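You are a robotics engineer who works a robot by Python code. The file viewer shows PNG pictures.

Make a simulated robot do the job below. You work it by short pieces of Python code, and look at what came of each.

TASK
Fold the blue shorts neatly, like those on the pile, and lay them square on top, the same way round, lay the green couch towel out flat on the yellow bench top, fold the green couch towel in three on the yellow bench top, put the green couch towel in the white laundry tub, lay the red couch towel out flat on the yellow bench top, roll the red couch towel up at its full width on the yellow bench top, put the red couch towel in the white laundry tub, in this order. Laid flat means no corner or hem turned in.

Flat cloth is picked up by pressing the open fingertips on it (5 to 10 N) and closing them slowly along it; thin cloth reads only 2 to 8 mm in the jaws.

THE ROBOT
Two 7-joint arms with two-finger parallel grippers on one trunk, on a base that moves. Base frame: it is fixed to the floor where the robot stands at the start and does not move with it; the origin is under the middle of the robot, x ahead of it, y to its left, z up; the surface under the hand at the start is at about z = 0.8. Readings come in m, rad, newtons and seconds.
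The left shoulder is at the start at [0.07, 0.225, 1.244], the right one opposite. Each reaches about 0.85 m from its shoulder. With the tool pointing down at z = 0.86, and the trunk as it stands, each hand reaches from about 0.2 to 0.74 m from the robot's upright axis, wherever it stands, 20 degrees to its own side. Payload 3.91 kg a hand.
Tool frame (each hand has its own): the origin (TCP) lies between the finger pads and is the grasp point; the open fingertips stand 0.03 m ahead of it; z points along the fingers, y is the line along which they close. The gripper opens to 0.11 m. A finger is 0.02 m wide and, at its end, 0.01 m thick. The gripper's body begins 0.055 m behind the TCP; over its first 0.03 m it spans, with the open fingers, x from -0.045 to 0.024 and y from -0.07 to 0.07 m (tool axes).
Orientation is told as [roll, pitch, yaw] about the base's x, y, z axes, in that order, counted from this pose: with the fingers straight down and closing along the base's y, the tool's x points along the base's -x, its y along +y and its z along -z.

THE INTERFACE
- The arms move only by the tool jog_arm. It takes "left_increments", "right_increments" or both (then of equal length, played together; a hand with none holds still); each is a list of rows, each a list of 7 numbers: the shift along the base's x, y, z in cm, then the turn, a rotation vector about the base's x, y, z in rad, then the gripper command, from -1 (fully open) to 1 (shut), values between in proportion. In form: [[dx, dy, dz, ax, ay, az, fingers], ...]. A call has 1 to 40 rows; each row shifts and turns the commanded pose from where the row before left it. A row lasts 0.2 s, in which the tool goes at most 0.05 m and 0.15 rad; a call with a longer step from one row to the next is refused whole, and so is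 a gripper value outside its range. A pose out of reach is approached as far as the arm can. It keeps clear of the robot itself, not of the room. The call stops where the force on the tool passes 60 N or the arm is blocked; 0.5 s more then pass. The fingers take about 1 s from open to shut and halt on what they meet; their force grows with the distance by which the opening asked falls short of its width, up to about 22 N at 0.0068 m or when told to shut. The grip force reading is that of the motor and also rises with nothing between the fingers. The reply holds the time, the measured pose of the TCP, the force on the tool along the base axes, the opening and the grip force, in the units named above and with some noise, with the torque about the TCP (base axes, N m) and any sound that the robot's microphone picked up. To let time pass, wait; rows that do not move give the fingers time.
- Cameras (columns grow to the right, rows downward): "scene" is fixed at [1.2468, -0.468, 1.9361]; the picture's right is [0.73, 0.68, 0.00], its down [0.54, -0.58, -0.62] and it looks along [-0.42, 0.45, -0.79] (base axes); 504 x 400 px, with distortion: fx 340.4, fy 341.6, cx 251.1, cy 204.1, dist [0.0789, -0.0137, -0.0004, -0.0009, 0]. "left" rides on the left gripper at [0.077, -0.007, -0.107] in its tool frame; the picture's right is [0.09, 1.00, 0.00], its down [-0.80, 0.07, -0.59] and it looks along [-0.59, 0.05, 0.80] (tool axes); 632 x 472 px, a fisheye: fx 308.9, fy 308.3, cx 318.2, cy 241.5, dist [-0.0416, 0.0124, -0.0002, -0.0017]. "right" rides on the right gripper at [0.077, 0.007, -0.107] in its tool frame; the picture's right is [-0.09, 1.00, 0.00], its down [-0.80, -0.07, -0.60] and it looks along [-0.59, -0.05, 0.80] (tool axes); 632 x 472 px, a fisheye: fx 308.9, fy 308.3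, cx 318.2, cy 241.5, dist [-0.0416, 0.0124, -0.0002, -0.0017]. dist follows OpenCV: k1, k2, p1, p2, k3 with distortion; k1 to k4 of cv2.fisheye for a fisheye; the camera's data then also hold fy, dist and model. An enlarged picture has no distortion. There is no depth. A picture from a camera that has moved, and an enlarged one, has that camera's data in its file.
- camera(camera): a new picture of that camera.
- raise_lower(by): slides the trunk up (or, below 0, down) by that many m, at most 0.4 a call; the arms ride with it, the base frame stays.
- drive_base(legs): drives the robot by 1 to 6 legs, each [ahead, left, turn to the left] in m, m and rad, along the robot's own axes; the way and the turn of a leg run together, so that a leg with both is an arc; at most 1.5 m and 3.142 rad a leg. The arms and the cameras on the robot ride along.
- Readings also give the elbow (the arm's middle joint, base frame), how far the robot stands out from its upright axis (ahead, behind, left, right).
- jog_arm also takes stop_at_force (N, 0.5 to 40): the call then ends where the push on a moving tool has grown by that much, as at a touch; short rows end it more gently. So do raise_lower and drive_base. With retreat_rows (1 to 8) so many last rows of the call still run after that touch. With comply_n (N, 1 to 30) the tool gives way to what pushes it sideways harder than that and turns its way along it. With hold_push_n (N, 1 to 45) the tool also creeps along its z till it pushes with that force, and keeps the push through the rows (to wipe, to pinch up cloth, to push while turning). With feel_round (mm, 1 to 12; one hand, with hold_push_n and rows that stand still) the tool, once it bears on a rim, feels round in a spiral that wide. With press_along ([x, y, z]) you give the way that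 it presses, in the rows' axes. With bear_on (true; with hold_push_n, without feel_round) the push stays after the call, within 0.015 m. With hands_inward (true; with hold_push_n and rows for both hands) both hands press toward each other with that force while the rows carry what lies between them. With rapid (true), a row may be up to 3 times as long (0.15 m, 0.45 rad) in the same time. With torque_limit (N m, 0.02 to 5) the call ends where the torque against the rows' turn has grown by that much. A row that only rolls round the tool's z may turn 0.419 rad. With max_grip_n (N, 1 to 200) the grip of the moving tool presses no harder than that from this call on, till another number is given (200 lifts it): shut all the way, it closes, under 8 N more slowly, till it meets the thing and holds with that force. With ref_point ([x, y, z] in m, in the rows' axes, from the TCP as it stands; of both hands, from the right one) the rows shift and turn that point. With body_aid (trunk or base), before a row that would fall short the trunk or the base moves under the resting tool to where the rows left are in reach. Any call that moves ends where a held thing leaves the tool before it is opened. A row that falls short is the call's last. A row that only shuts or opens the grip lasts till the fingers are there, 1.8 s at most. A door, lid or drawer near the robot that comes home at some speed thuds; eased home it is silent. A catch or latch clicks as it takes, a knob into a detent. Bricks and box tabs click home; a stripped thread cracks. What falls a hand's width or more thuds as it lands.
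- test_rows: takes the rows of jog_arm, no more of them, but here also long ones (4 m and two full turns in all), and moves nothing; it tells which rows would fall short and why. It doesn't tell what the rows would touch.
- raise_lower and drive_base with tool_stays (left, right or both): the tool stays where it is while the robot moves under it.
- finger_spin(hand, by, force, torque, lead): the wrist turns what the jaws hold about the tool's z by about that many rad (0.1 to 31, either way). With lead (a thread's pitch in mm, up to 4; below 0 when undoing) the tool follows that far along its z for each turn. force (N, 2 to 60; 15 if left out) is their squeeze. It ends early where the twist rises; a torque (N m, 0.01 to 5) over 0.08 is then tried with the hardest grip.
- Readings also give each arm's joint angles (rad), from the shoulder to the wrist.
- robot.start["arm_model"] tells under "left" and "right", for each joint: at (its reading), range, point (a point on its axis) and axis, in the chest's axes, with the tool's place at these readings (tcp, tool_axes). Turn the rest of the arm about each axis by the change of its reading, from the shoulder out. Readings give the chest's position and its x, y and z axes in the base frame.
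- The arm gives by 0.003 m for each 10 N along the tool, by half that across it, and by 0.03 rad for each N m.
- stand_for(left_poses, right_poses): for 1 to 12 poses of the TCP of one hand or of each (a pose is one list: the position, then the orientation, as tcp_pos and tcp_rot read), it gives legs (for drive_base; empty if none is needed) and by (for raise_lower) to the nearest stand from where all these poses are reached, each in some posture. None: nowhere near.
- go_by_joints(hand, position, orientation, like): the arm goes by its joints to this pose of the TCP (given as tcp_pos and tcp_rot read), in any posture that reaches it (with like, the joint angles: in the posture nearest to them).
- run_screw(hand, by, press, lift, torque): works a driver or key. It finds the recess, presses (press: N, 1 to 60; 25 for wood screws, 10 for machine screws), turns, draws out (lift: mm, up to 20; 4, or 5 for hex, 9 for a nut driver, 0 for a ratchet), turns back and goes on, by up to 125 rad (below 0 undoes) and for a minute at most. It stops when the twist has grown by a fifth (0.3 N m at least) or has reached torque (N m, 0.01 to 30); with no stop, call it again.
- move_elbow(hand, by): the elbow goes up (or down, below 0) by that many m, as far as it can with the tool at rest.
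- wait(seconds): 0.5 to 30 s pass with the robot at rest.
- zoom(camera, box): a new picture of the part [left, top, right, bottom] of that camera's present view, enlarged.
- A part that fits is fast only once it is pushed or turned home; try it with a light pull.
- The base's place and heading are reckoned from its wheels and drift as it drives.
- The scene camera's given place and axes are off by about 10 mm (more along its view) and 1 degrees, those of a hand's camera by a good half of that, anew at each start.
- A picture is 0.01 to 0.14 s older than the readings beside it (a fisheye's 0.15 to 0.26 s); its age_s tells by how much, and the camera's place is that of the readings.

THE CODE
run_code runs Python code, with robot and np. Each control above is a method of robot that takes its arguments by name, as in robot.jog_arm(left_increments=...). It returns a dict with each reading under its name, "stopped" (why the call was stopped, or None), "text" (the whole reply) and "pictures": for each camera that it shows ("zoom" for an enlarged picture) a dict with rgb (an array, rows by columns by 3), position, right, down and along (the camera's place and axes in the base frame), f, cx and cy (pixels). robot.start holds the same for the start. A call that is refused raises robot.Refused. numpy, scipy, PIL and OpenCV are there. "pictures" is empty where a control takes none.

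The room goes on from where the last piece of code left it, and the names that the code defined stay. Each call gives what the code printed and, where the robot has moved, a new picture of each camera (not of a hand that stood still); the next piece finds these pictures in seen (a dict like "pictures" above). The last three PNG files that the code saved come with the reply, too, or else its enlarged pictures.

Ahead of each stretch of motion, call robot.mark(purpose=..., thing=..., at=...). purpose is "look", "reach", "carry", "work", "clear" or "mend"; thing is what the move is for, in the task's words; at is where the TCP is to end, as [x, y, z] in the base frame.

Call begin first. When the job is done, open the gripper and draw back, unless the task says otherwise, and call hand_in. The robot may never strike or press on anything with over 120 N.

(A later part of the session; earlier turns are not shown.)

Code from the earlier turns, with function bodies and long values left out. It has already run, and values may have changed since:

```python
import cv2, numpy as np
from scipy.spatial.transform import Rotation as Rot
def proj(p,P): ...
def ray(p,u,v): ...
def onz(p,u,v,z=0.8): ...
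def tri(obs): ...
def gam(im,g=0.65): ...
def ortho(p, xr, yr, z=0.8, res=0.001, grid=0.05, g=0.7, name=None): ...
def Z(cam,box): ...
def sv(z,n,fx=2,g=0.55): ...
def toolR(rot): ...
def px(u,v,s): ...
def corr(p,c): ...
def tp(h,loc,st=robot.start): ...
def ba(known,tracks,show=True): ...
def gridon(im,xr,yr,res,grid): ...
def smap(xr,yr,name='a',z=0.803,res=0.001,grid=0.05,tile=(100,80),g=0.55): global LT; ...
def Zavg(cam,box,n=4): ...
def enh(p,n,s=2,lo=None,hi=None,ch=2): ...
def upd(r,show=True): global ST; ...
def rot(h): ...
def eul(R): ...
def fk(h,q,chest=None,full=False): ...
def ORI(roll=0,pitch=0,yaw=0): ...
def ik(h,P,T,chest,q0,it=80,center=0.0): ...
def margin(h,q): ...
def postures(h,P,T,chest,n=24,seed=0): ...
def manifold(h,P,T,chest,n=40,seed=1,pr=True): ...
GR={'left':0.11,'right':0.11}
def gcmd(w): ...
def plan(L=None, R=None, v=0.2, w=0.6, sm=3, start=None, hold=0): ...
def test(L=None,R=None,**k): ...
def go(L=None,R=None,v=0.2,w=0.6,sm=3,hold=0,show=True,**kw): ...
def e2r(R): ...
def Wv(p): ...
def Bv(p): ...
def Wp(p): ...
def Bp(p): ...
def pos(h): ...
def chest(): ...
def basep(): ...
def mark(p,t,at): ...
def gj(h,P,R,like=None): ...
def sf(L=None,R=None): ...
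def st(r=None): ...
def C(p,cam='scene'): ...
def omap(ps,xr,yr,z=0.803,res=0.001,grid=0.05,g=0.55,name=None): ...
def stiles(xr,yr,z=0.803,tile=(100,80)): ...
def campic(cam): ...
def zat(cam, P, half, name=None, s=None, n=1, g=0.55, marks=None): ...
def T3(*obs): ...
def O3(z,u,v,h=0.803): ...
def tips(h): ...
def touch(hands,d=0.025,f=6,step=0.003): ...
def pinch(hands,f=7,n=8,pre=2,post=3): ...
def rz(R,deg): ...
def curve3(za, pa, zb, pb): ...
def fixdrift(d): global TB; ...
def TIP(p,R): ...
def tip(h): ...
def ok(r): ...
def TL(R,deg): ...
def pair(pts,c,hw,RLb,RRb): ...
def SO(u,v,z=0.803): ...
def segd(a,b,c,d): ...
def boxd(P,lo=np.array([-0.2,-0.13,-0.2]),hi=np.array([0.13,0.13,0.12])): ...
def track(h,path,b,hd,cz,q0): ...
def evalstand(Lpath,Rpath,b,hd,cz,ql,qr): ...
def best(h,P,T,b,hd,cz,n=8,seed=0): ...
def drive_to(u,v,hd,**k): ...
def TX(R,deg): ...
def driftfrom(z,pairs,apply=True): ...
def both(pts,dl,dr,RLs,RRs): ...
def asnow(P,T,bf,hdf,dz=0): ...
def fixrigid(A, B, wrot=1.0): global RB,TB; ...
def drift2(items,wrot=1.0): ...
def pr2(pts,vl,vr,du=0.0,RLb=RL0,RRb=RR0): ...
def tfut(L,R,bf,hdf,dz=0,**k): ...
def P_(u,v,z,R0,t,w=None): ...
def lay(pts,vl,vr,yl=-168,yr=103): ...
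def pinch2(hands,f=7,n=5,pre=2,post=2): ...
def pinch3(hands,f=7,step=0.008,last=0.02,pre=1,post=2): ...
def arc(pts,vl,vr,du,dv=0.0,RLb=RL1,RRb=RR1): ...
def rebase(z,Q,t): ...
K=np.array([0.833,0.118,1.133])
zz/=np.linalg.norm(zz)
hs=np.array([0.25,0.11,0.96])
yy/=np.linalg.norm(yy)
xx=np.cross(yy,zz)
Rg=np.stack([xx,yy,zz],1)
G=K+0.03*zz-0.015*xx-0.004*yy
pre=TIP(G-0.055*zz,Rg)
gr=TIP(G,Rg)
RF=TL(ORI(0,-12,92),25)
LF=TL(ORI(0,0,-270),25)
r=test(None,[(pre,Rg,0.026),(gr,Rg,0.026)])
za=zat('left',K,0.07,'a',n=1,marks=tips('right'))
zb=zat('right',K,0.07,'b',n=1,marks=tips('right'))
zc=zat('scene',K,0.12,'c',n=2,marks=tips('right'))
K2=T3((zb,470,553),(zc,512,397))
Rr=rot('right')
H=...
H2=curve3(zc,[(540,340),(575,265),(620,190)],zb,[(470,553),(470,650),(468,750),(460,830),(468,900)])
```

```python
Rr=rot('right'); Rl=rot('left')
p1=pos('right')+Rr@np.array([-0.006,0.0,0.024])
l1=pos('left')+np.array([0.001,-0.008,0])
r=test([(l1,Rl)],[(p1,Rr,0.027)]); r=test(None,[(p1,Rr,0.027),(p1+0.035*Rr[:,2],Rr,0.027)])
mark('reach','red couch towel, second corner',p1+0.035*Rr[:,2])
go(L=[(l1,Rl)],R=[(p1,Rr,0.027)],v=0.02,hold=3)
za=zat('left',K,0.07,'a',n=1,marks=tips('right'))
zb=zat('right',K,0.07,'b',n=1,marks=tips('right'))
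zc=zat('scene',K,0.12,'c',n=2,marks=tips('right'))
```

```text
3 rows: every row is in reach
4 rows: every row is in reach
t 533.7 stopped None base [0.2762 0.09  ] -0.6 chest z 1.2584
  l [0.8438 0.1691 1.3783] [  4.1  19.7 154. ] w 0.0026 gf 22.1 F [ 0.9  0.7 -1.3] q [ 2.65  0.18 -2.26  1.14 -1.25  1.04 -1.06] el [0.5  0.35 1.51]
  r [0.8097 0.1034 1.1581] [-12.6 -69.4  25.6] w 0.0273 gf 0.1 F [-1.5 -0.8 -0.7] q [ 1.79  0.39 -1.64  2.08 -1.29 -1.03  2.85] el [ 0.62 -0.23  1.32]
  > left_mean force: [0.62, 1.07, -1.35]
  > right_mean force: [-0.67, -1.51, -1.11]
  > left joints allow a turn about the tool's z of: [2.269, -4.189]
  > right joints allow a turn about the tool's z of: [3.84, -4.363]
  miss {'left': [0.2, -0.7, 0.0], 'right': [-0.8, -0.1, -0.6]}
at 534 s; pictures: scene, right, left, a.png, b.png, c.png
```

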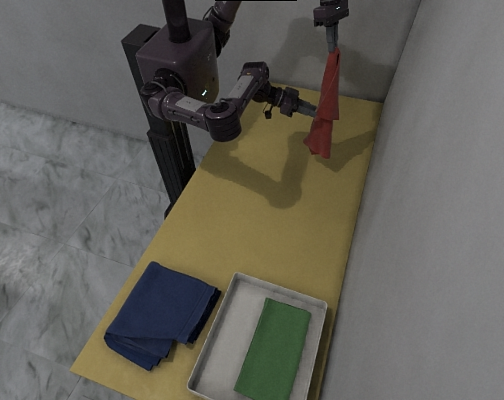

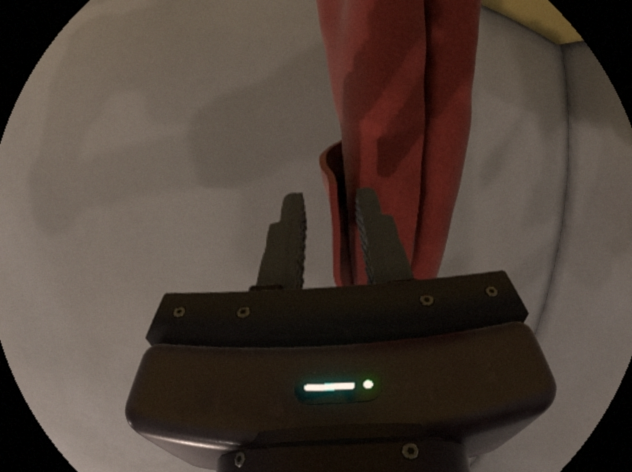

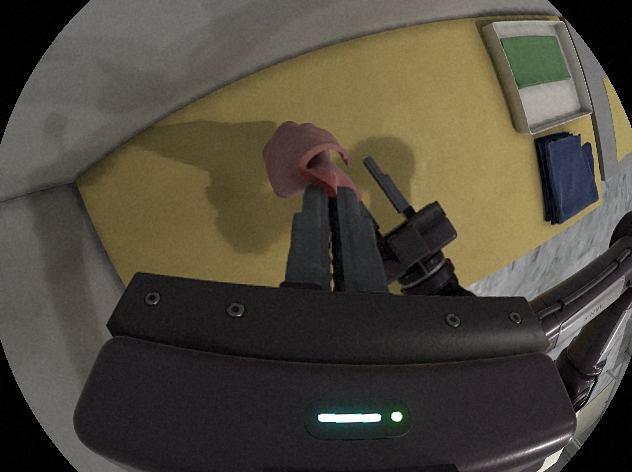

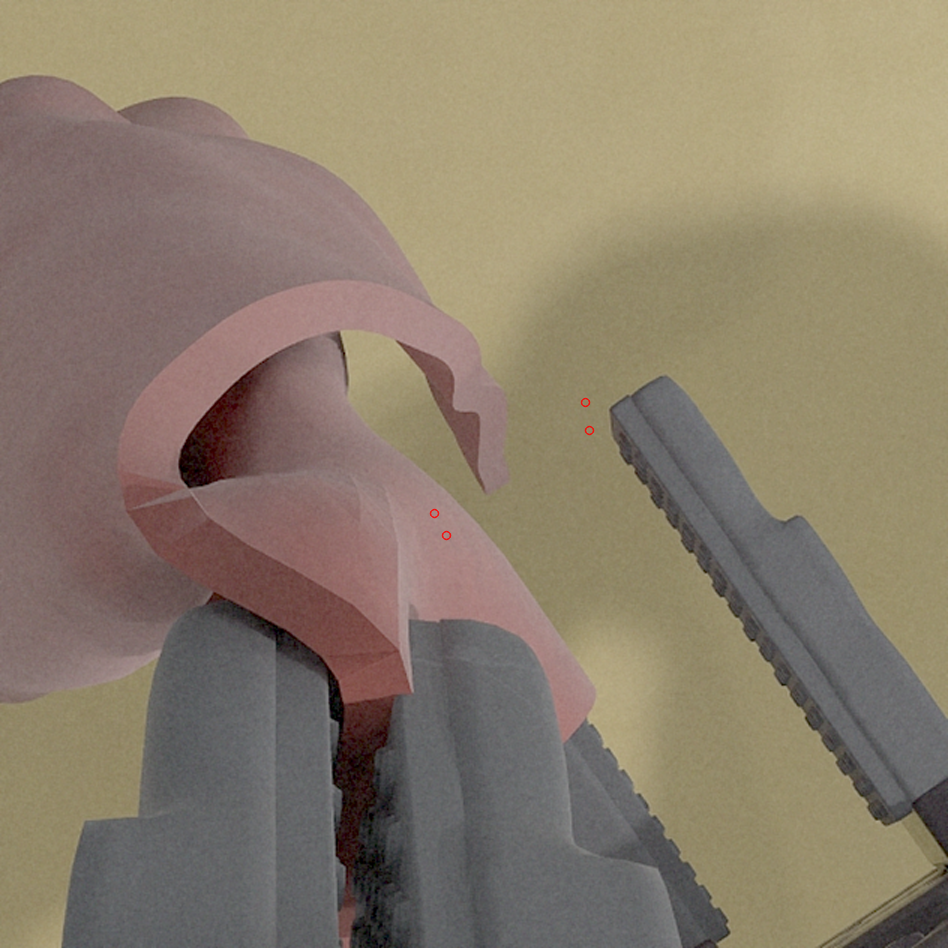

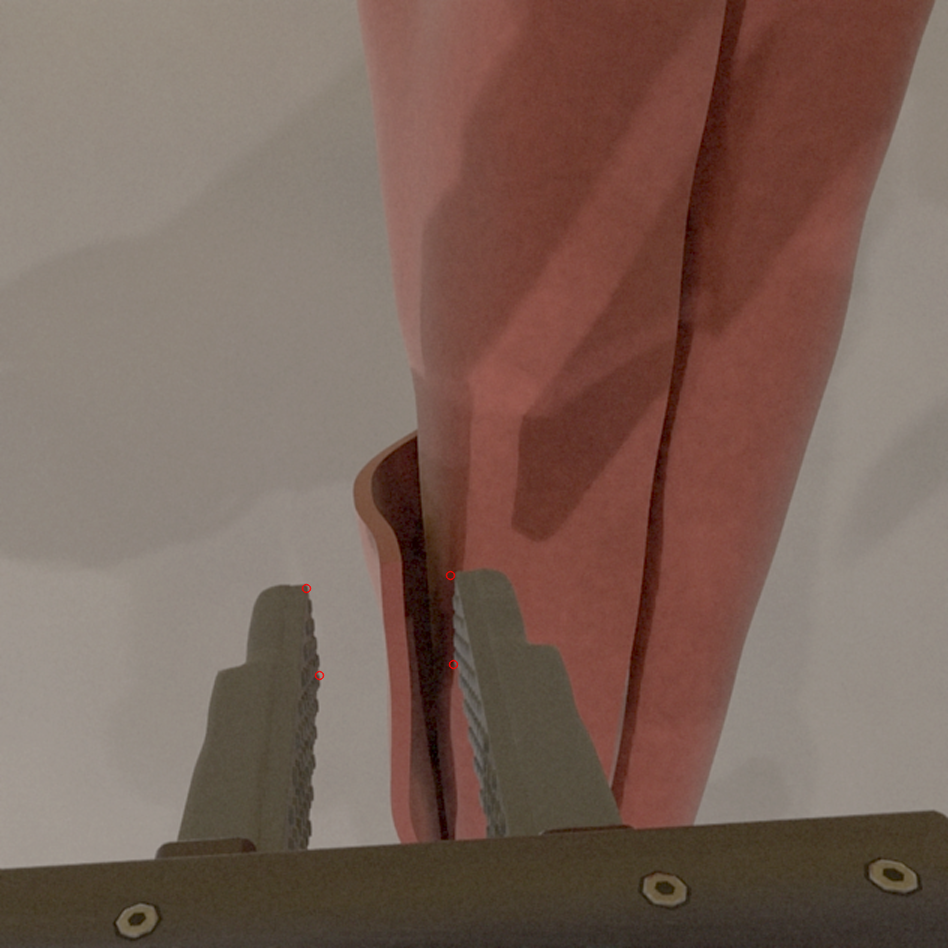

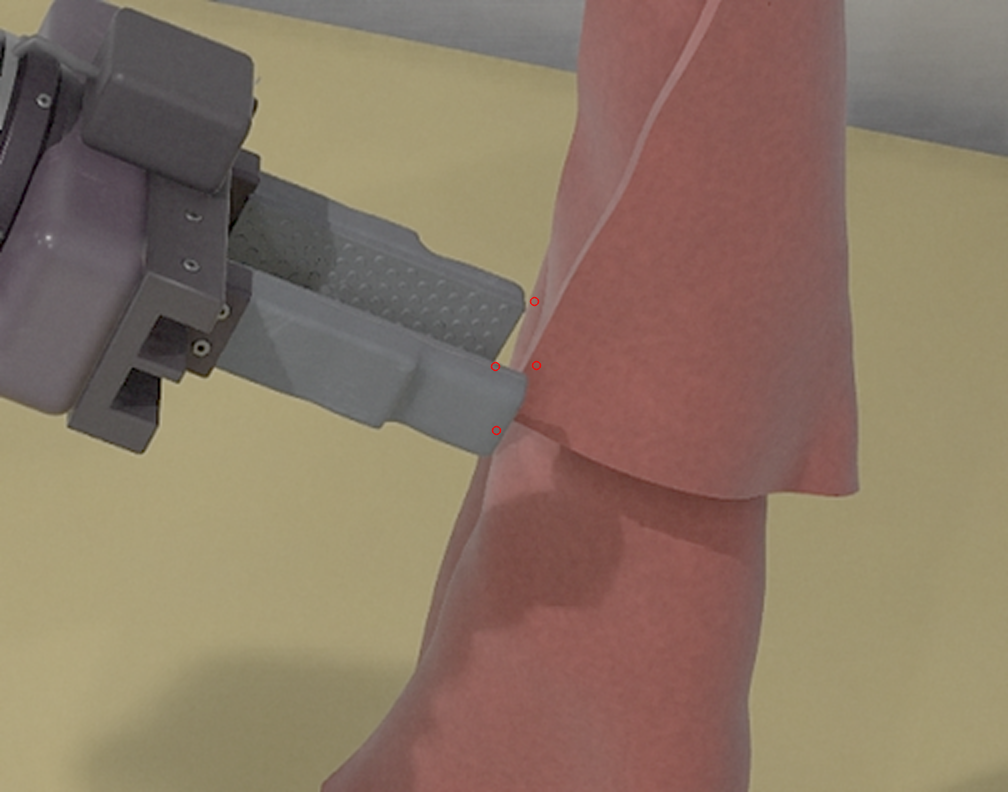

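```python
Rr=rot('right')
p2=pos('right')+Rr@np.array([-0.002,-0.006,0.028])
go(R=[(p2,Rr,0.027)],v=0.04,hold=0,show=False)
r=upd(robot.jog_arm(right_increments=[[0,0,0,0,0,0,1.0]]*3)); GR['right']=0.0
za=zat('left',K,0.07,'a',n=1)
zb=zat('right',K,0.07,'b',n=1)
zc=zat('scene',K,0.12,'c',n=2)
```

```text
t 537.1 stopped None base [0.2762 0.09  ] -0.6 chest z 1.2586
  l [0.8439 0.1687 1.3785] [  4.1  19.7 154. ] w 0.0026 gf 22.2 F [ 1.   0.7 -1.2] q [ 2.65  0.18 -2.26  1.14 -1.25  1.04 -1.06] el [0.5  0.35 1.52]
  r [0.8378 0.1037 1.1509] [-12.5 -69.3  25.4] w 0.0031 gf 22.0 F [-1.   0.4  0.5] q [ 1.81  0.42 -1.72  2.01 -1.06 -1.01  2.66] el [ 0.62 -0.24  1.32]
  > left_mean force: [0.61, 1.0, -1.24]
  > right_mean force: [-1.6, -0.28, 0.72]
  > right joints allow a turn about the tool's z of: [3.665, -3.491]
at 539 s; pictures: scene, right, a.png, b.png, c.png
```

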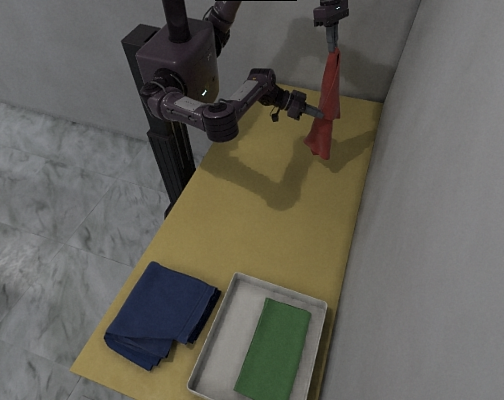

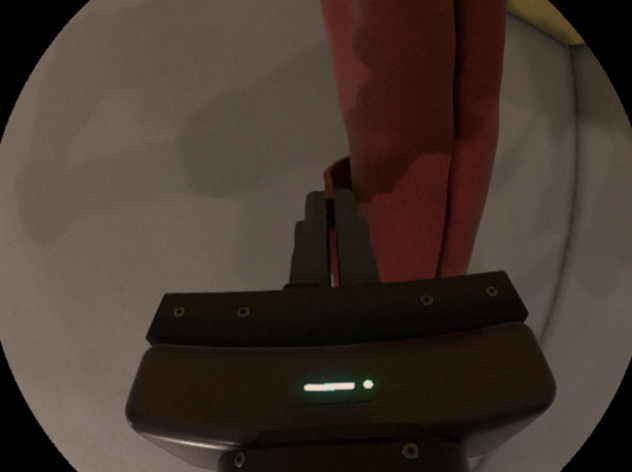

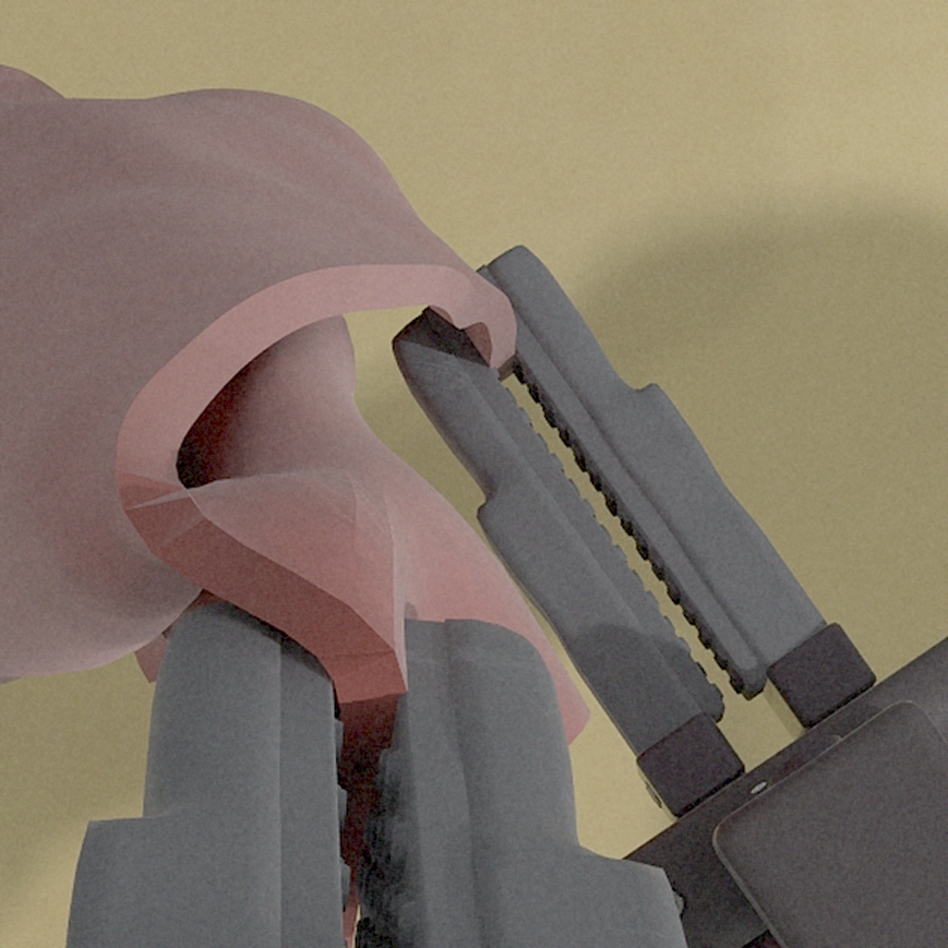

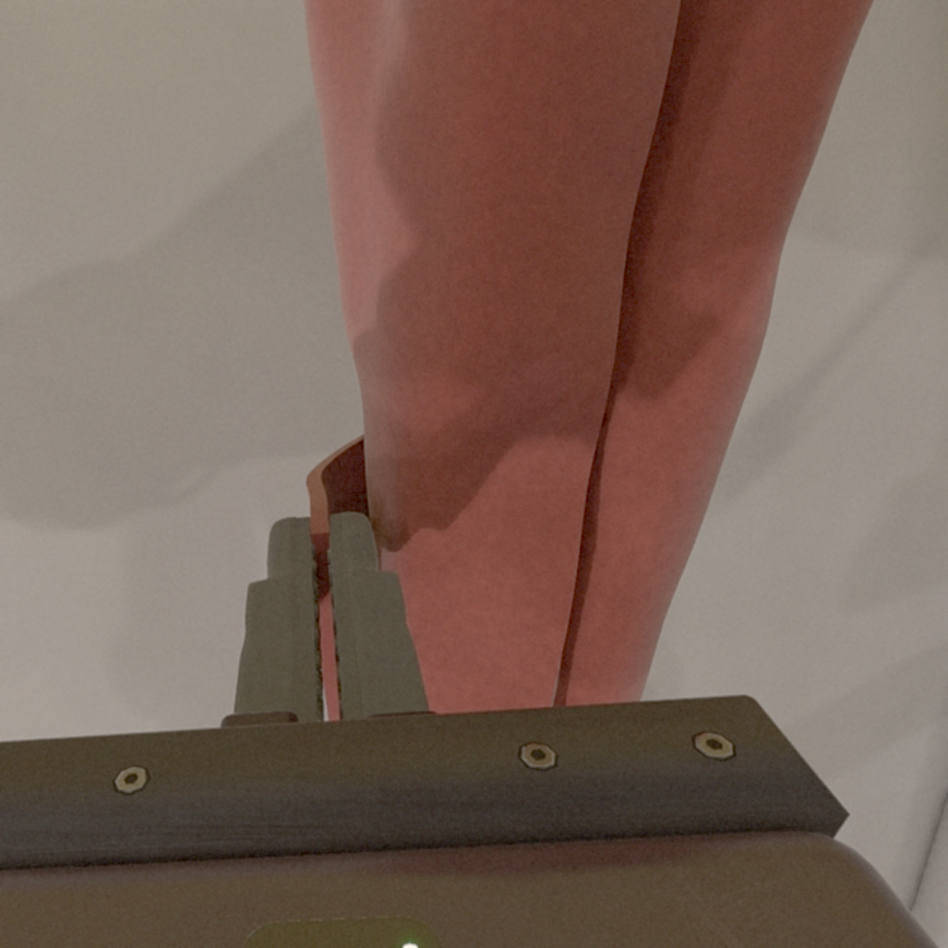

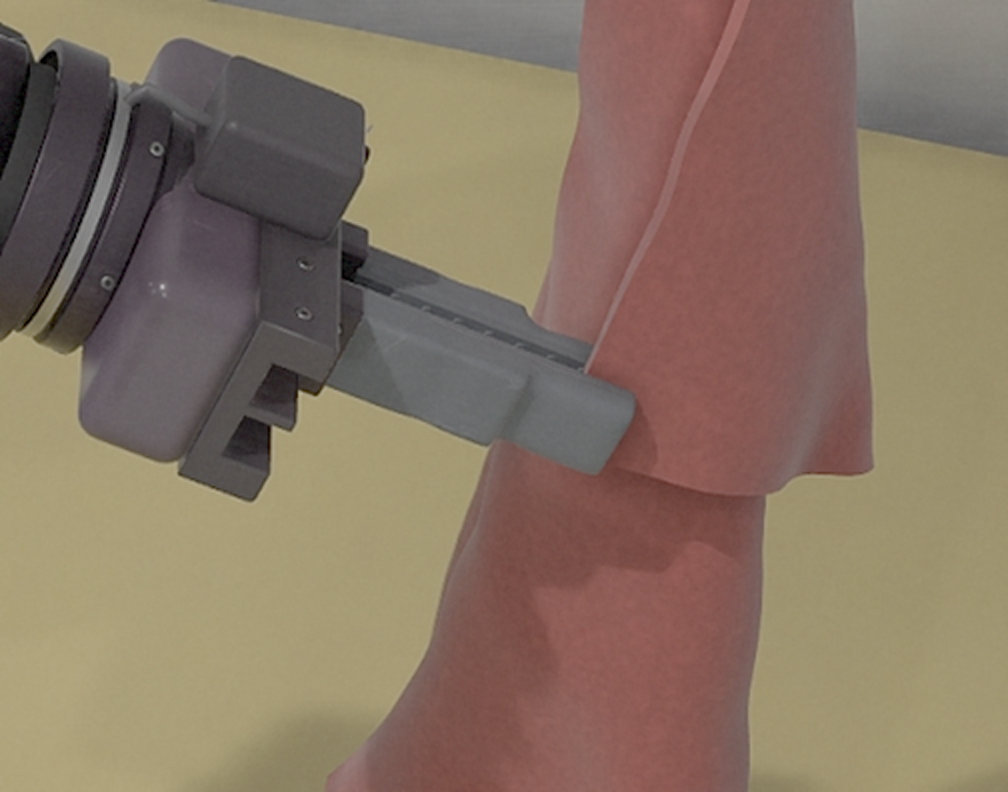

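```python
from scipy.spatial.transform import Slerp
RF=TL(ORI(0,-8,92),25); LF=TL(ORI(0,0,-255),22)
sl=lambda A,B,t:Slerp([0,1],Rot.from_matrix([A,B]))(t).as_matrix()
l0=tip('left'); r0=tip('right'); Rl=rot('left'); Rr=rot('right')
L=[];R=[]
for t in np.linspace(0.125,1,8):
    lt=l0+(np.array([0.85,0.19,1.30])-l0)*t
    ph=np.radians(14+76*t); rad=0.213-0.013*t
    rt=lt+np.array([0.014*(1-t),-rad*np.sin(ph),-rad*np.cos(ph)])
    a=sl(Rl,LF,t); b=sl(Rr,RF,t); L.append((TIP(lt,a),a)); R.append((TIP(rt,b),b))
r=test(L,R,v=0.12,w=0.5)
if ok(r):
    mark('work','red couch towel, open it out',R[-1][0])
    go(L,R,v=0.12,w=0.5,hold=3)
    Pm=(tip('left')+tip('right'))/2
    za=zat('left',Pm,0.12,'a',n=1)
    zb=zat('right',Pm,0.14,'b',n=1)
    zc=zat('scene',Pm-np.array([0,0,0.2]),0.32,'c',n=2)
```

```text
17 rows: every row is in reach
t 544.5 stopped None base [0.2761 0.0899] -0.6 chest z 1.2588
  l [0.8384 0.1892 1.3272] [-21.3   5.6 104. ] w 0.0026 gf 21.7 F [ 0.4 -0.3 -0.8] q [ 2.67  0.23 -2.24  1.42 -1.23  0.75 -1.79] el [0.5  0.37 1.52]
  r [ 0.8374 -0.0139  1.3275] [-25.2  -6.3  95.1] w 0.0029 gf 22.5 F [ 0.1 -1.9 -0.3] q [ 2.56  0.4  -2.03  1.47 -1.27  0.6   1.02] el [ 0.51 -0.24  1.49]
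  > left_mean force: [0.47, -0.39, -0.92]
  > right_mean force: [0.36, -0.83, -0.37]
  > left joints allow a turn about the tool's z of: [1.396, -4.887]
  > right joints allow a turn about the tool's z of: [1.92, -4.363]
  miss {'left': [-0.4, -0.8, -0.6], 'right': [-0.2, 0.3, 0.5]}
at 546 s; pictures: scene, right, left, a.png, b.png, c.png
```

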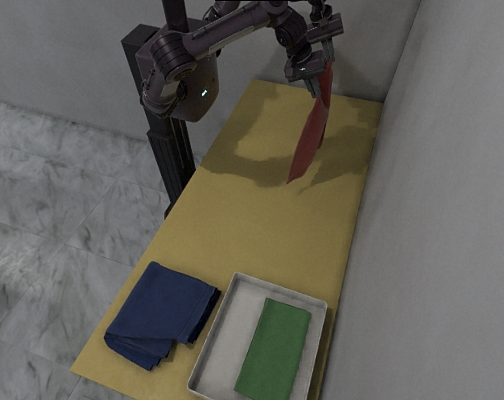

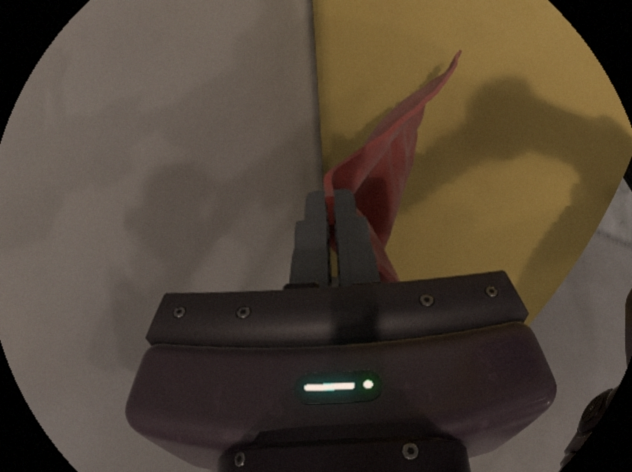

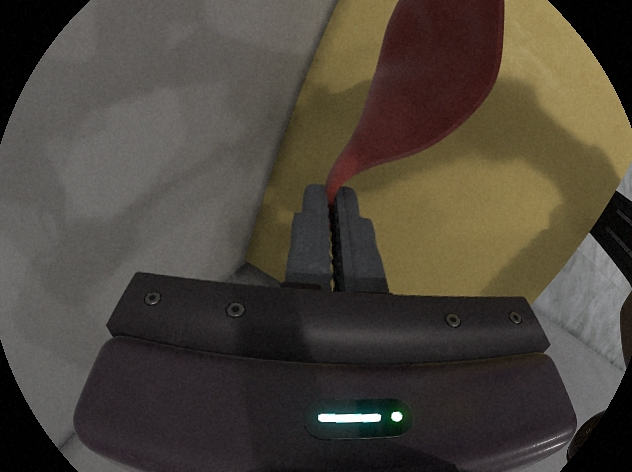

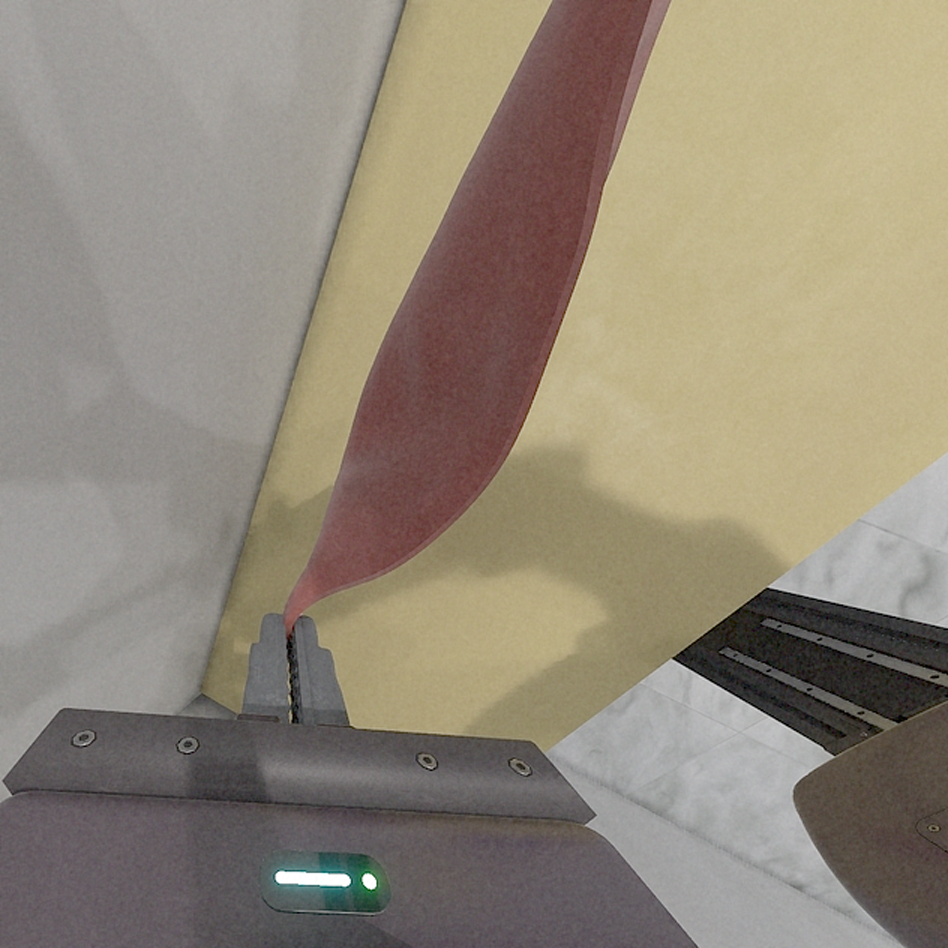

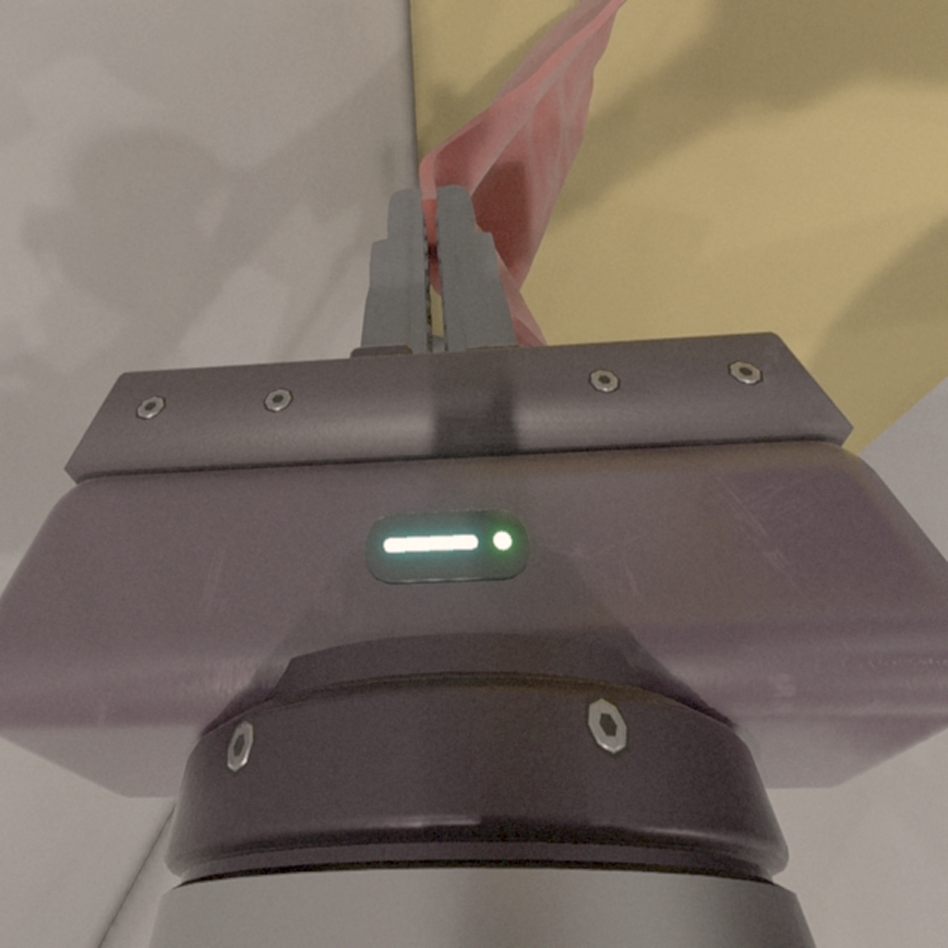

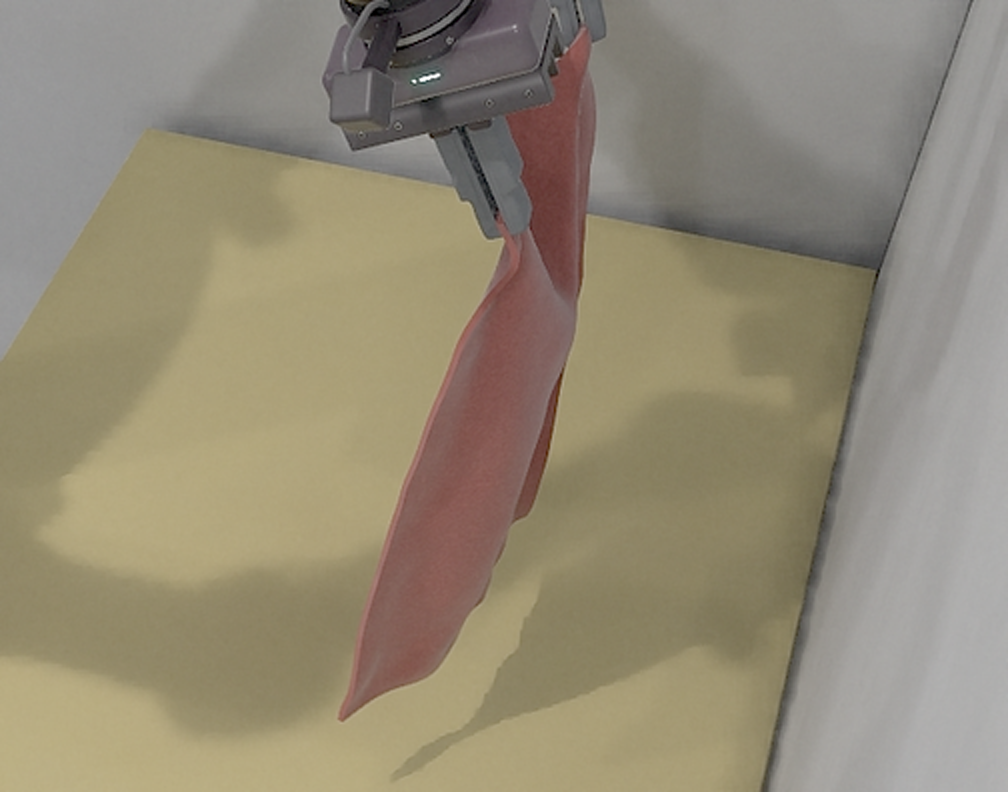

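```python
za=zat('left',[0.83,0.07,1.15],0.26,'a',n=1)
zb=zat('right',[0.82,-0.02,0.95],0.2,'b',n=1)
zc=zat('scene',Pm-np.array([0,0,0.2]),0.32,'c',n=2)
print(tip('left'),tip('right'))
```

```text
[0.8496 0.1892 1.2994] [ 0.8499 -0.0098  1.3005]
at 549 s; pictures: a.png, b.png, c.png
```

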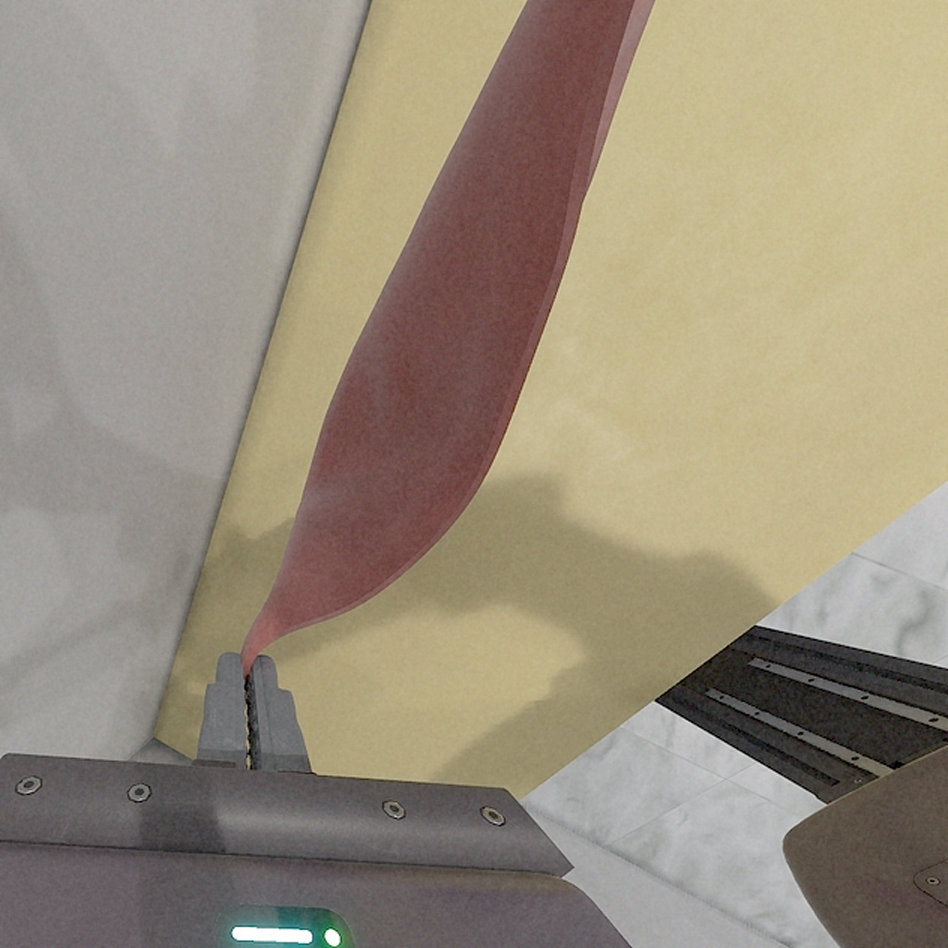

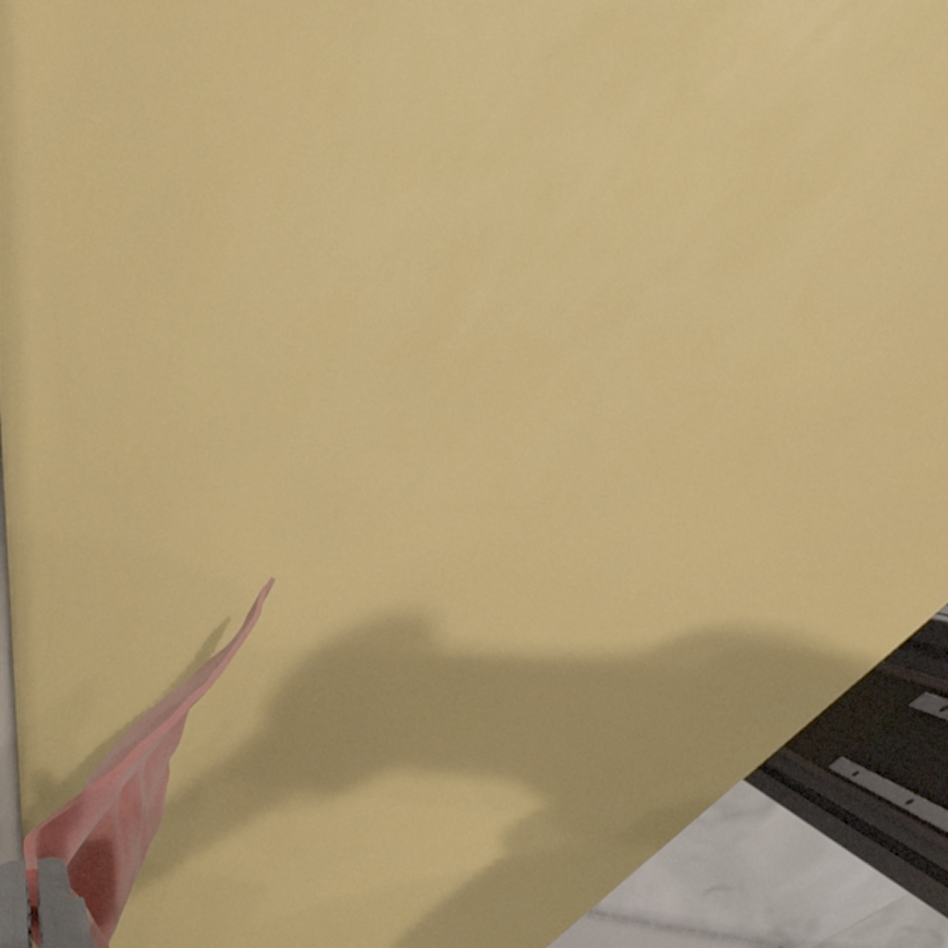

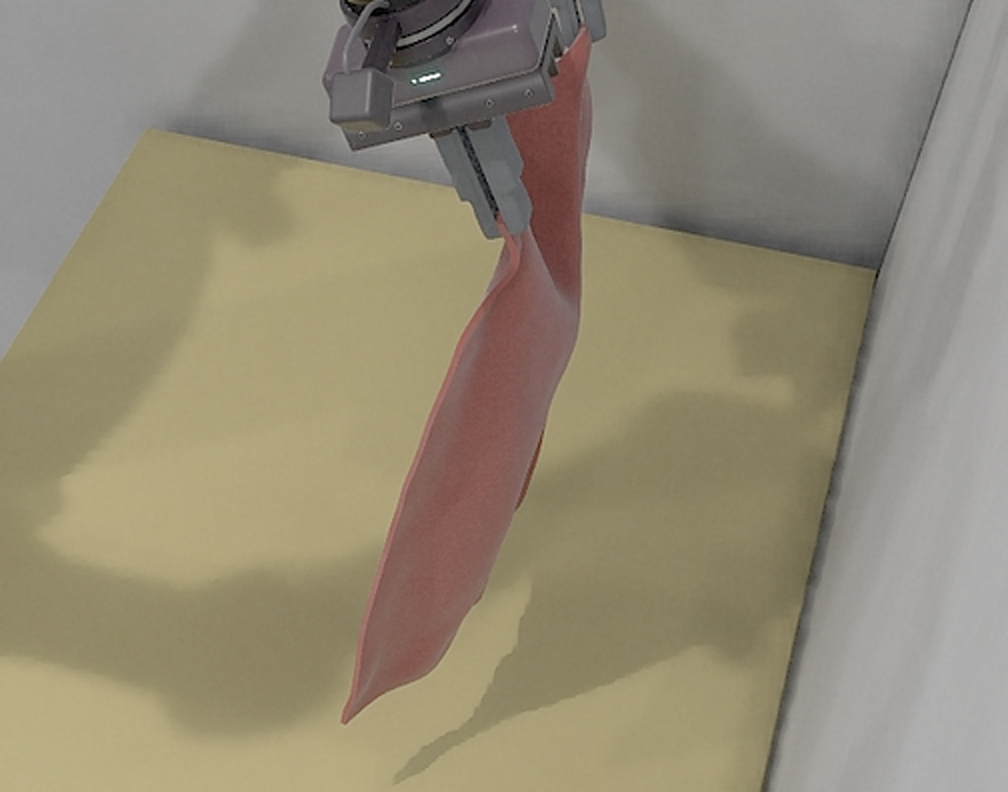

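```python
B1=T3((zb,273,579),(zc,345,722))
print(np.linalg.norm(B1-tip('right')))
pts=[(252,655),(280,635),(350,608),(440,535),(500,440),(560,260),(585,190)]
for h in (1.29,1.27,1.25):
    print(h,[np.round(O3(za,*p,h)[:2],3).tolist() for p in pts])
print(curve3(zc,[(575,45),(560,55)],za,pts))
zd=zat('left',[0.83,0.02,1.28],0.14,'a',n=1)
zc2=zat('scene',Pm,0.12,'c',n=2)
```

```text
[ 0.7942 -0.0548  0.9007] miss mm [0.9 0.9]
0.4062222640375778
1.29 [[0.85, 0.183], [0.842, 0.168], [0.822, 0.145], [0.808, 0.112], [0.808, 0.085], [0.82, 0.052], [0.823, 0.042]]
1.27 [[0.854, 0.191], [0.845, 0.175], [0.821, 0.149], [0.805, 0.111], [0.806, 0.081], [0.819, 0.043], [0.822, 0.032]]
1.25 [[0.857, 0.2], [0.847, 0.181], [0.82, 0.152], [0.802, 0.11], [0.803, 0.076], [0.818, 0.034], [0.822, 0.021]]
(575, 45) [270. 642.] [0.8434 0.1679 1.3035] 0.1
(560, 55) [295. 629.] [0.8367 0.1596 1.3004] 0.1
[[0.8434 0.1679 1.3035]
 [0.8367 0.1596 1.3004]]
at 549 s; pictures: a.png, c.png
```

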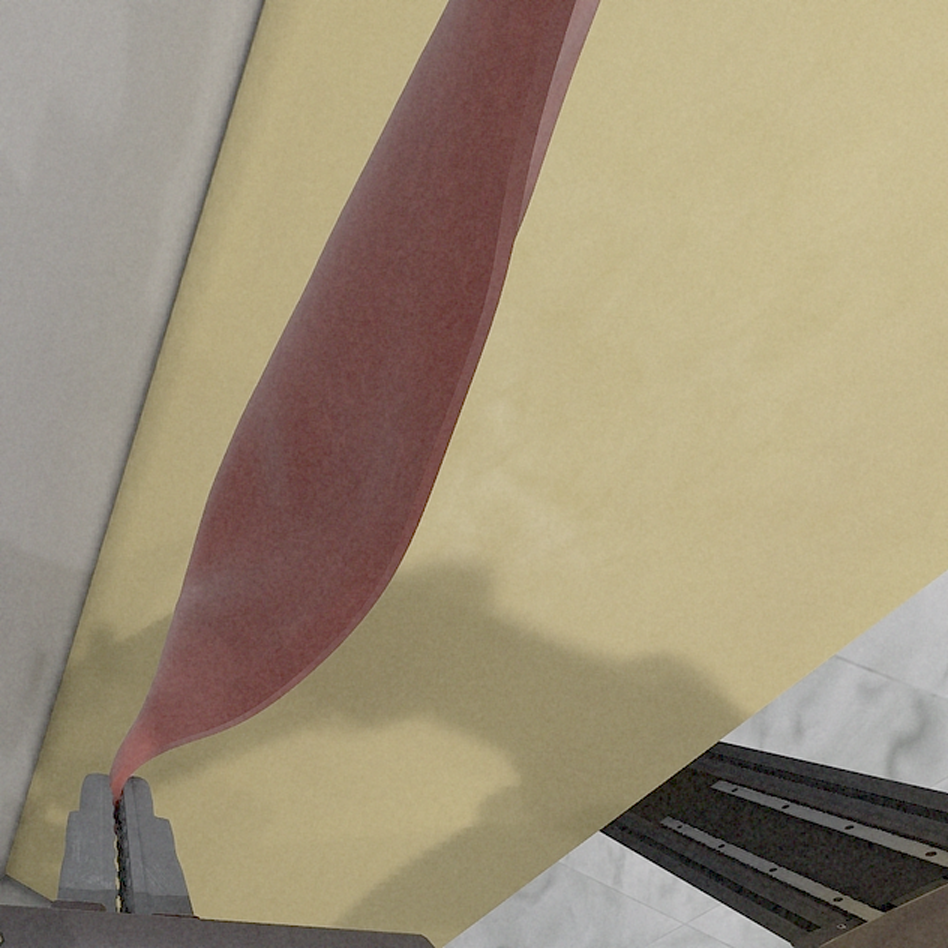

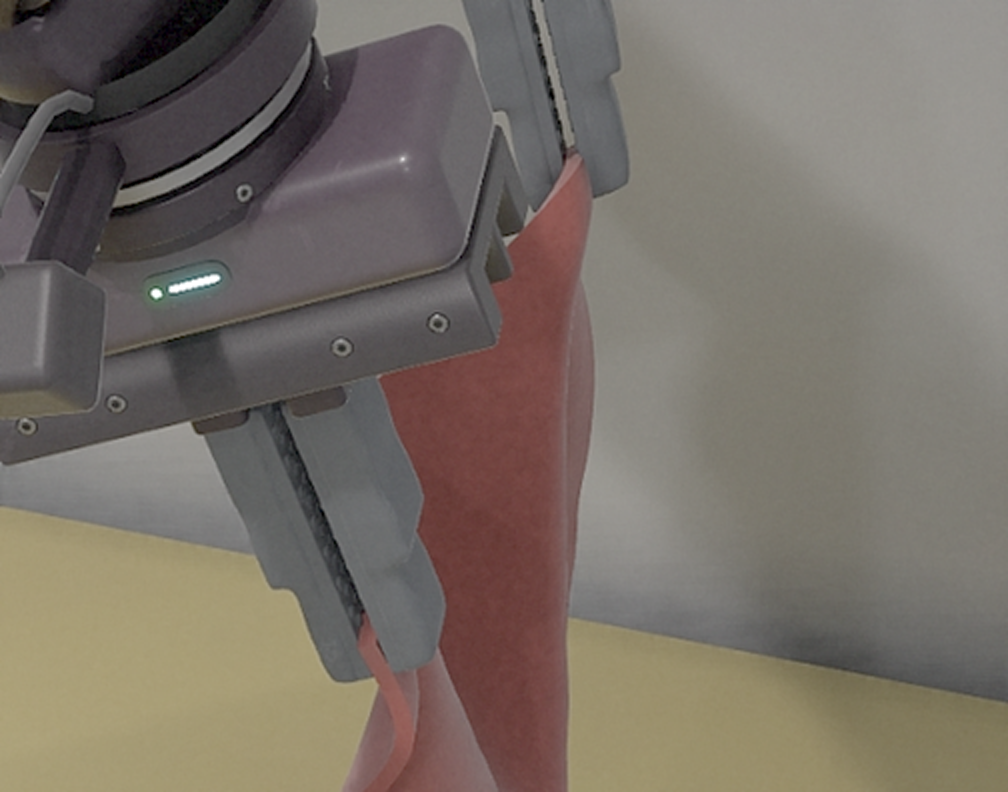

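```python
print(O3(za,372,0),O3(za,260,385),O3(za,157,738), O3(za,948,485),O3(za,525,797))
z0=0.803+0.403; uL=1.02
def lay2(pts,vl,vr,yl=-262,yr=92):
    L=[];R=[]
    for u,z,t in pts:
        a=TL(ORI(0,0,yl),t); b=TL(ORI(0,-8,yr),t)
        L.append((TIP([u,vl,z],a),a)); R.append((TIP([u,vr,z],b),b))
    return L,R
A=[(0.93,z0+0.07,28),(uL+0.005,z0+0.03,32)]
Bq=[(uL,z0+0.005,32),(uL-0.05,z0-0.025,32),(uL-0.145,z0-0.095,32),(uL-0.255,z0-0.20,32),(uL-0.345,z0-0.295,32),(0.595,0.814,32)]
L,R=lay2(A+Bq,0.201,-0.021)
r=test(L,R,v=0.15)
```

```text
[ 1.0845 -0.2791  0.803 ] [1.0813 0.0111 0.803 ] [1.0742 0.7289 0.803 ] [ 0.351  -0.1178  0.803 ] [0.3534 0.3904 0.803 ]
29 rows: every row is in reach
at 549 s; pictures: scene
```

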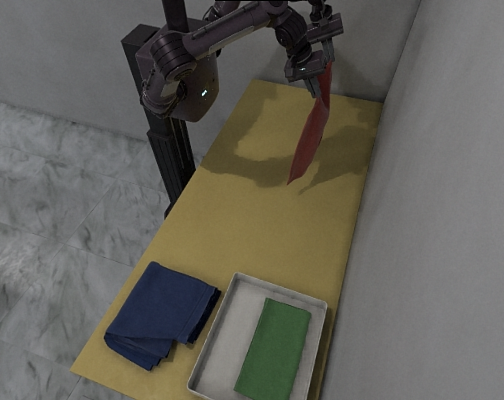

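```python
mark('carry','red couch towel, lay it flat',L[-1][0])
go(L[:2],R[:2],v=0.12,w=0.4,show=False)
go(L[2:5],R[2:5],v=0.10,w=0.4,hold=1)
zc=zat('scene',[0.95,0.09,0.92],0.25,'c',n=2)
zb=zat('right',[0.97,0.02,0.82],0.2,'b',n=1)
za=zat('left',[0.97,0.1,0.82],0.2,'a',n=1)
```

```text
t 554.4 stopped None base [0.2762 0.09  ] -0.6 chest z 1.2585
  l [0.8577 0.2023 1.1353] [-32.    4.7  96.4] w 0.0026 gf 22.0 F [2.1 0.8 1.2] q [ 2.26  0.52 -2.09  1.83 -1.1  -0.01 -1.71] el [0.57 0.44 1.42]
  r [ 0.8586 -0.0252  1.1356] [-32.   -5.8  96.1] w 0.0029 gf 22.0 F [-0.1  0.7  0. ] q [ 2.26  0.59 -2.11  1.84 -0.96  0.04  1.17] el [ 0.55 -0.29  1.42]
  > left joints allow a turn about the tool's z of: [1.396, -4.887]
  > right joints allow a turn about the tool's z of: [1.92, -4.363]
  miss {'left': [-1.4, 1.3, -1.1], 'right': [-0.8, -0.0, -0.7]}
at 555 s; pictures: scene, right, left, c.png, b.png, a.png
```

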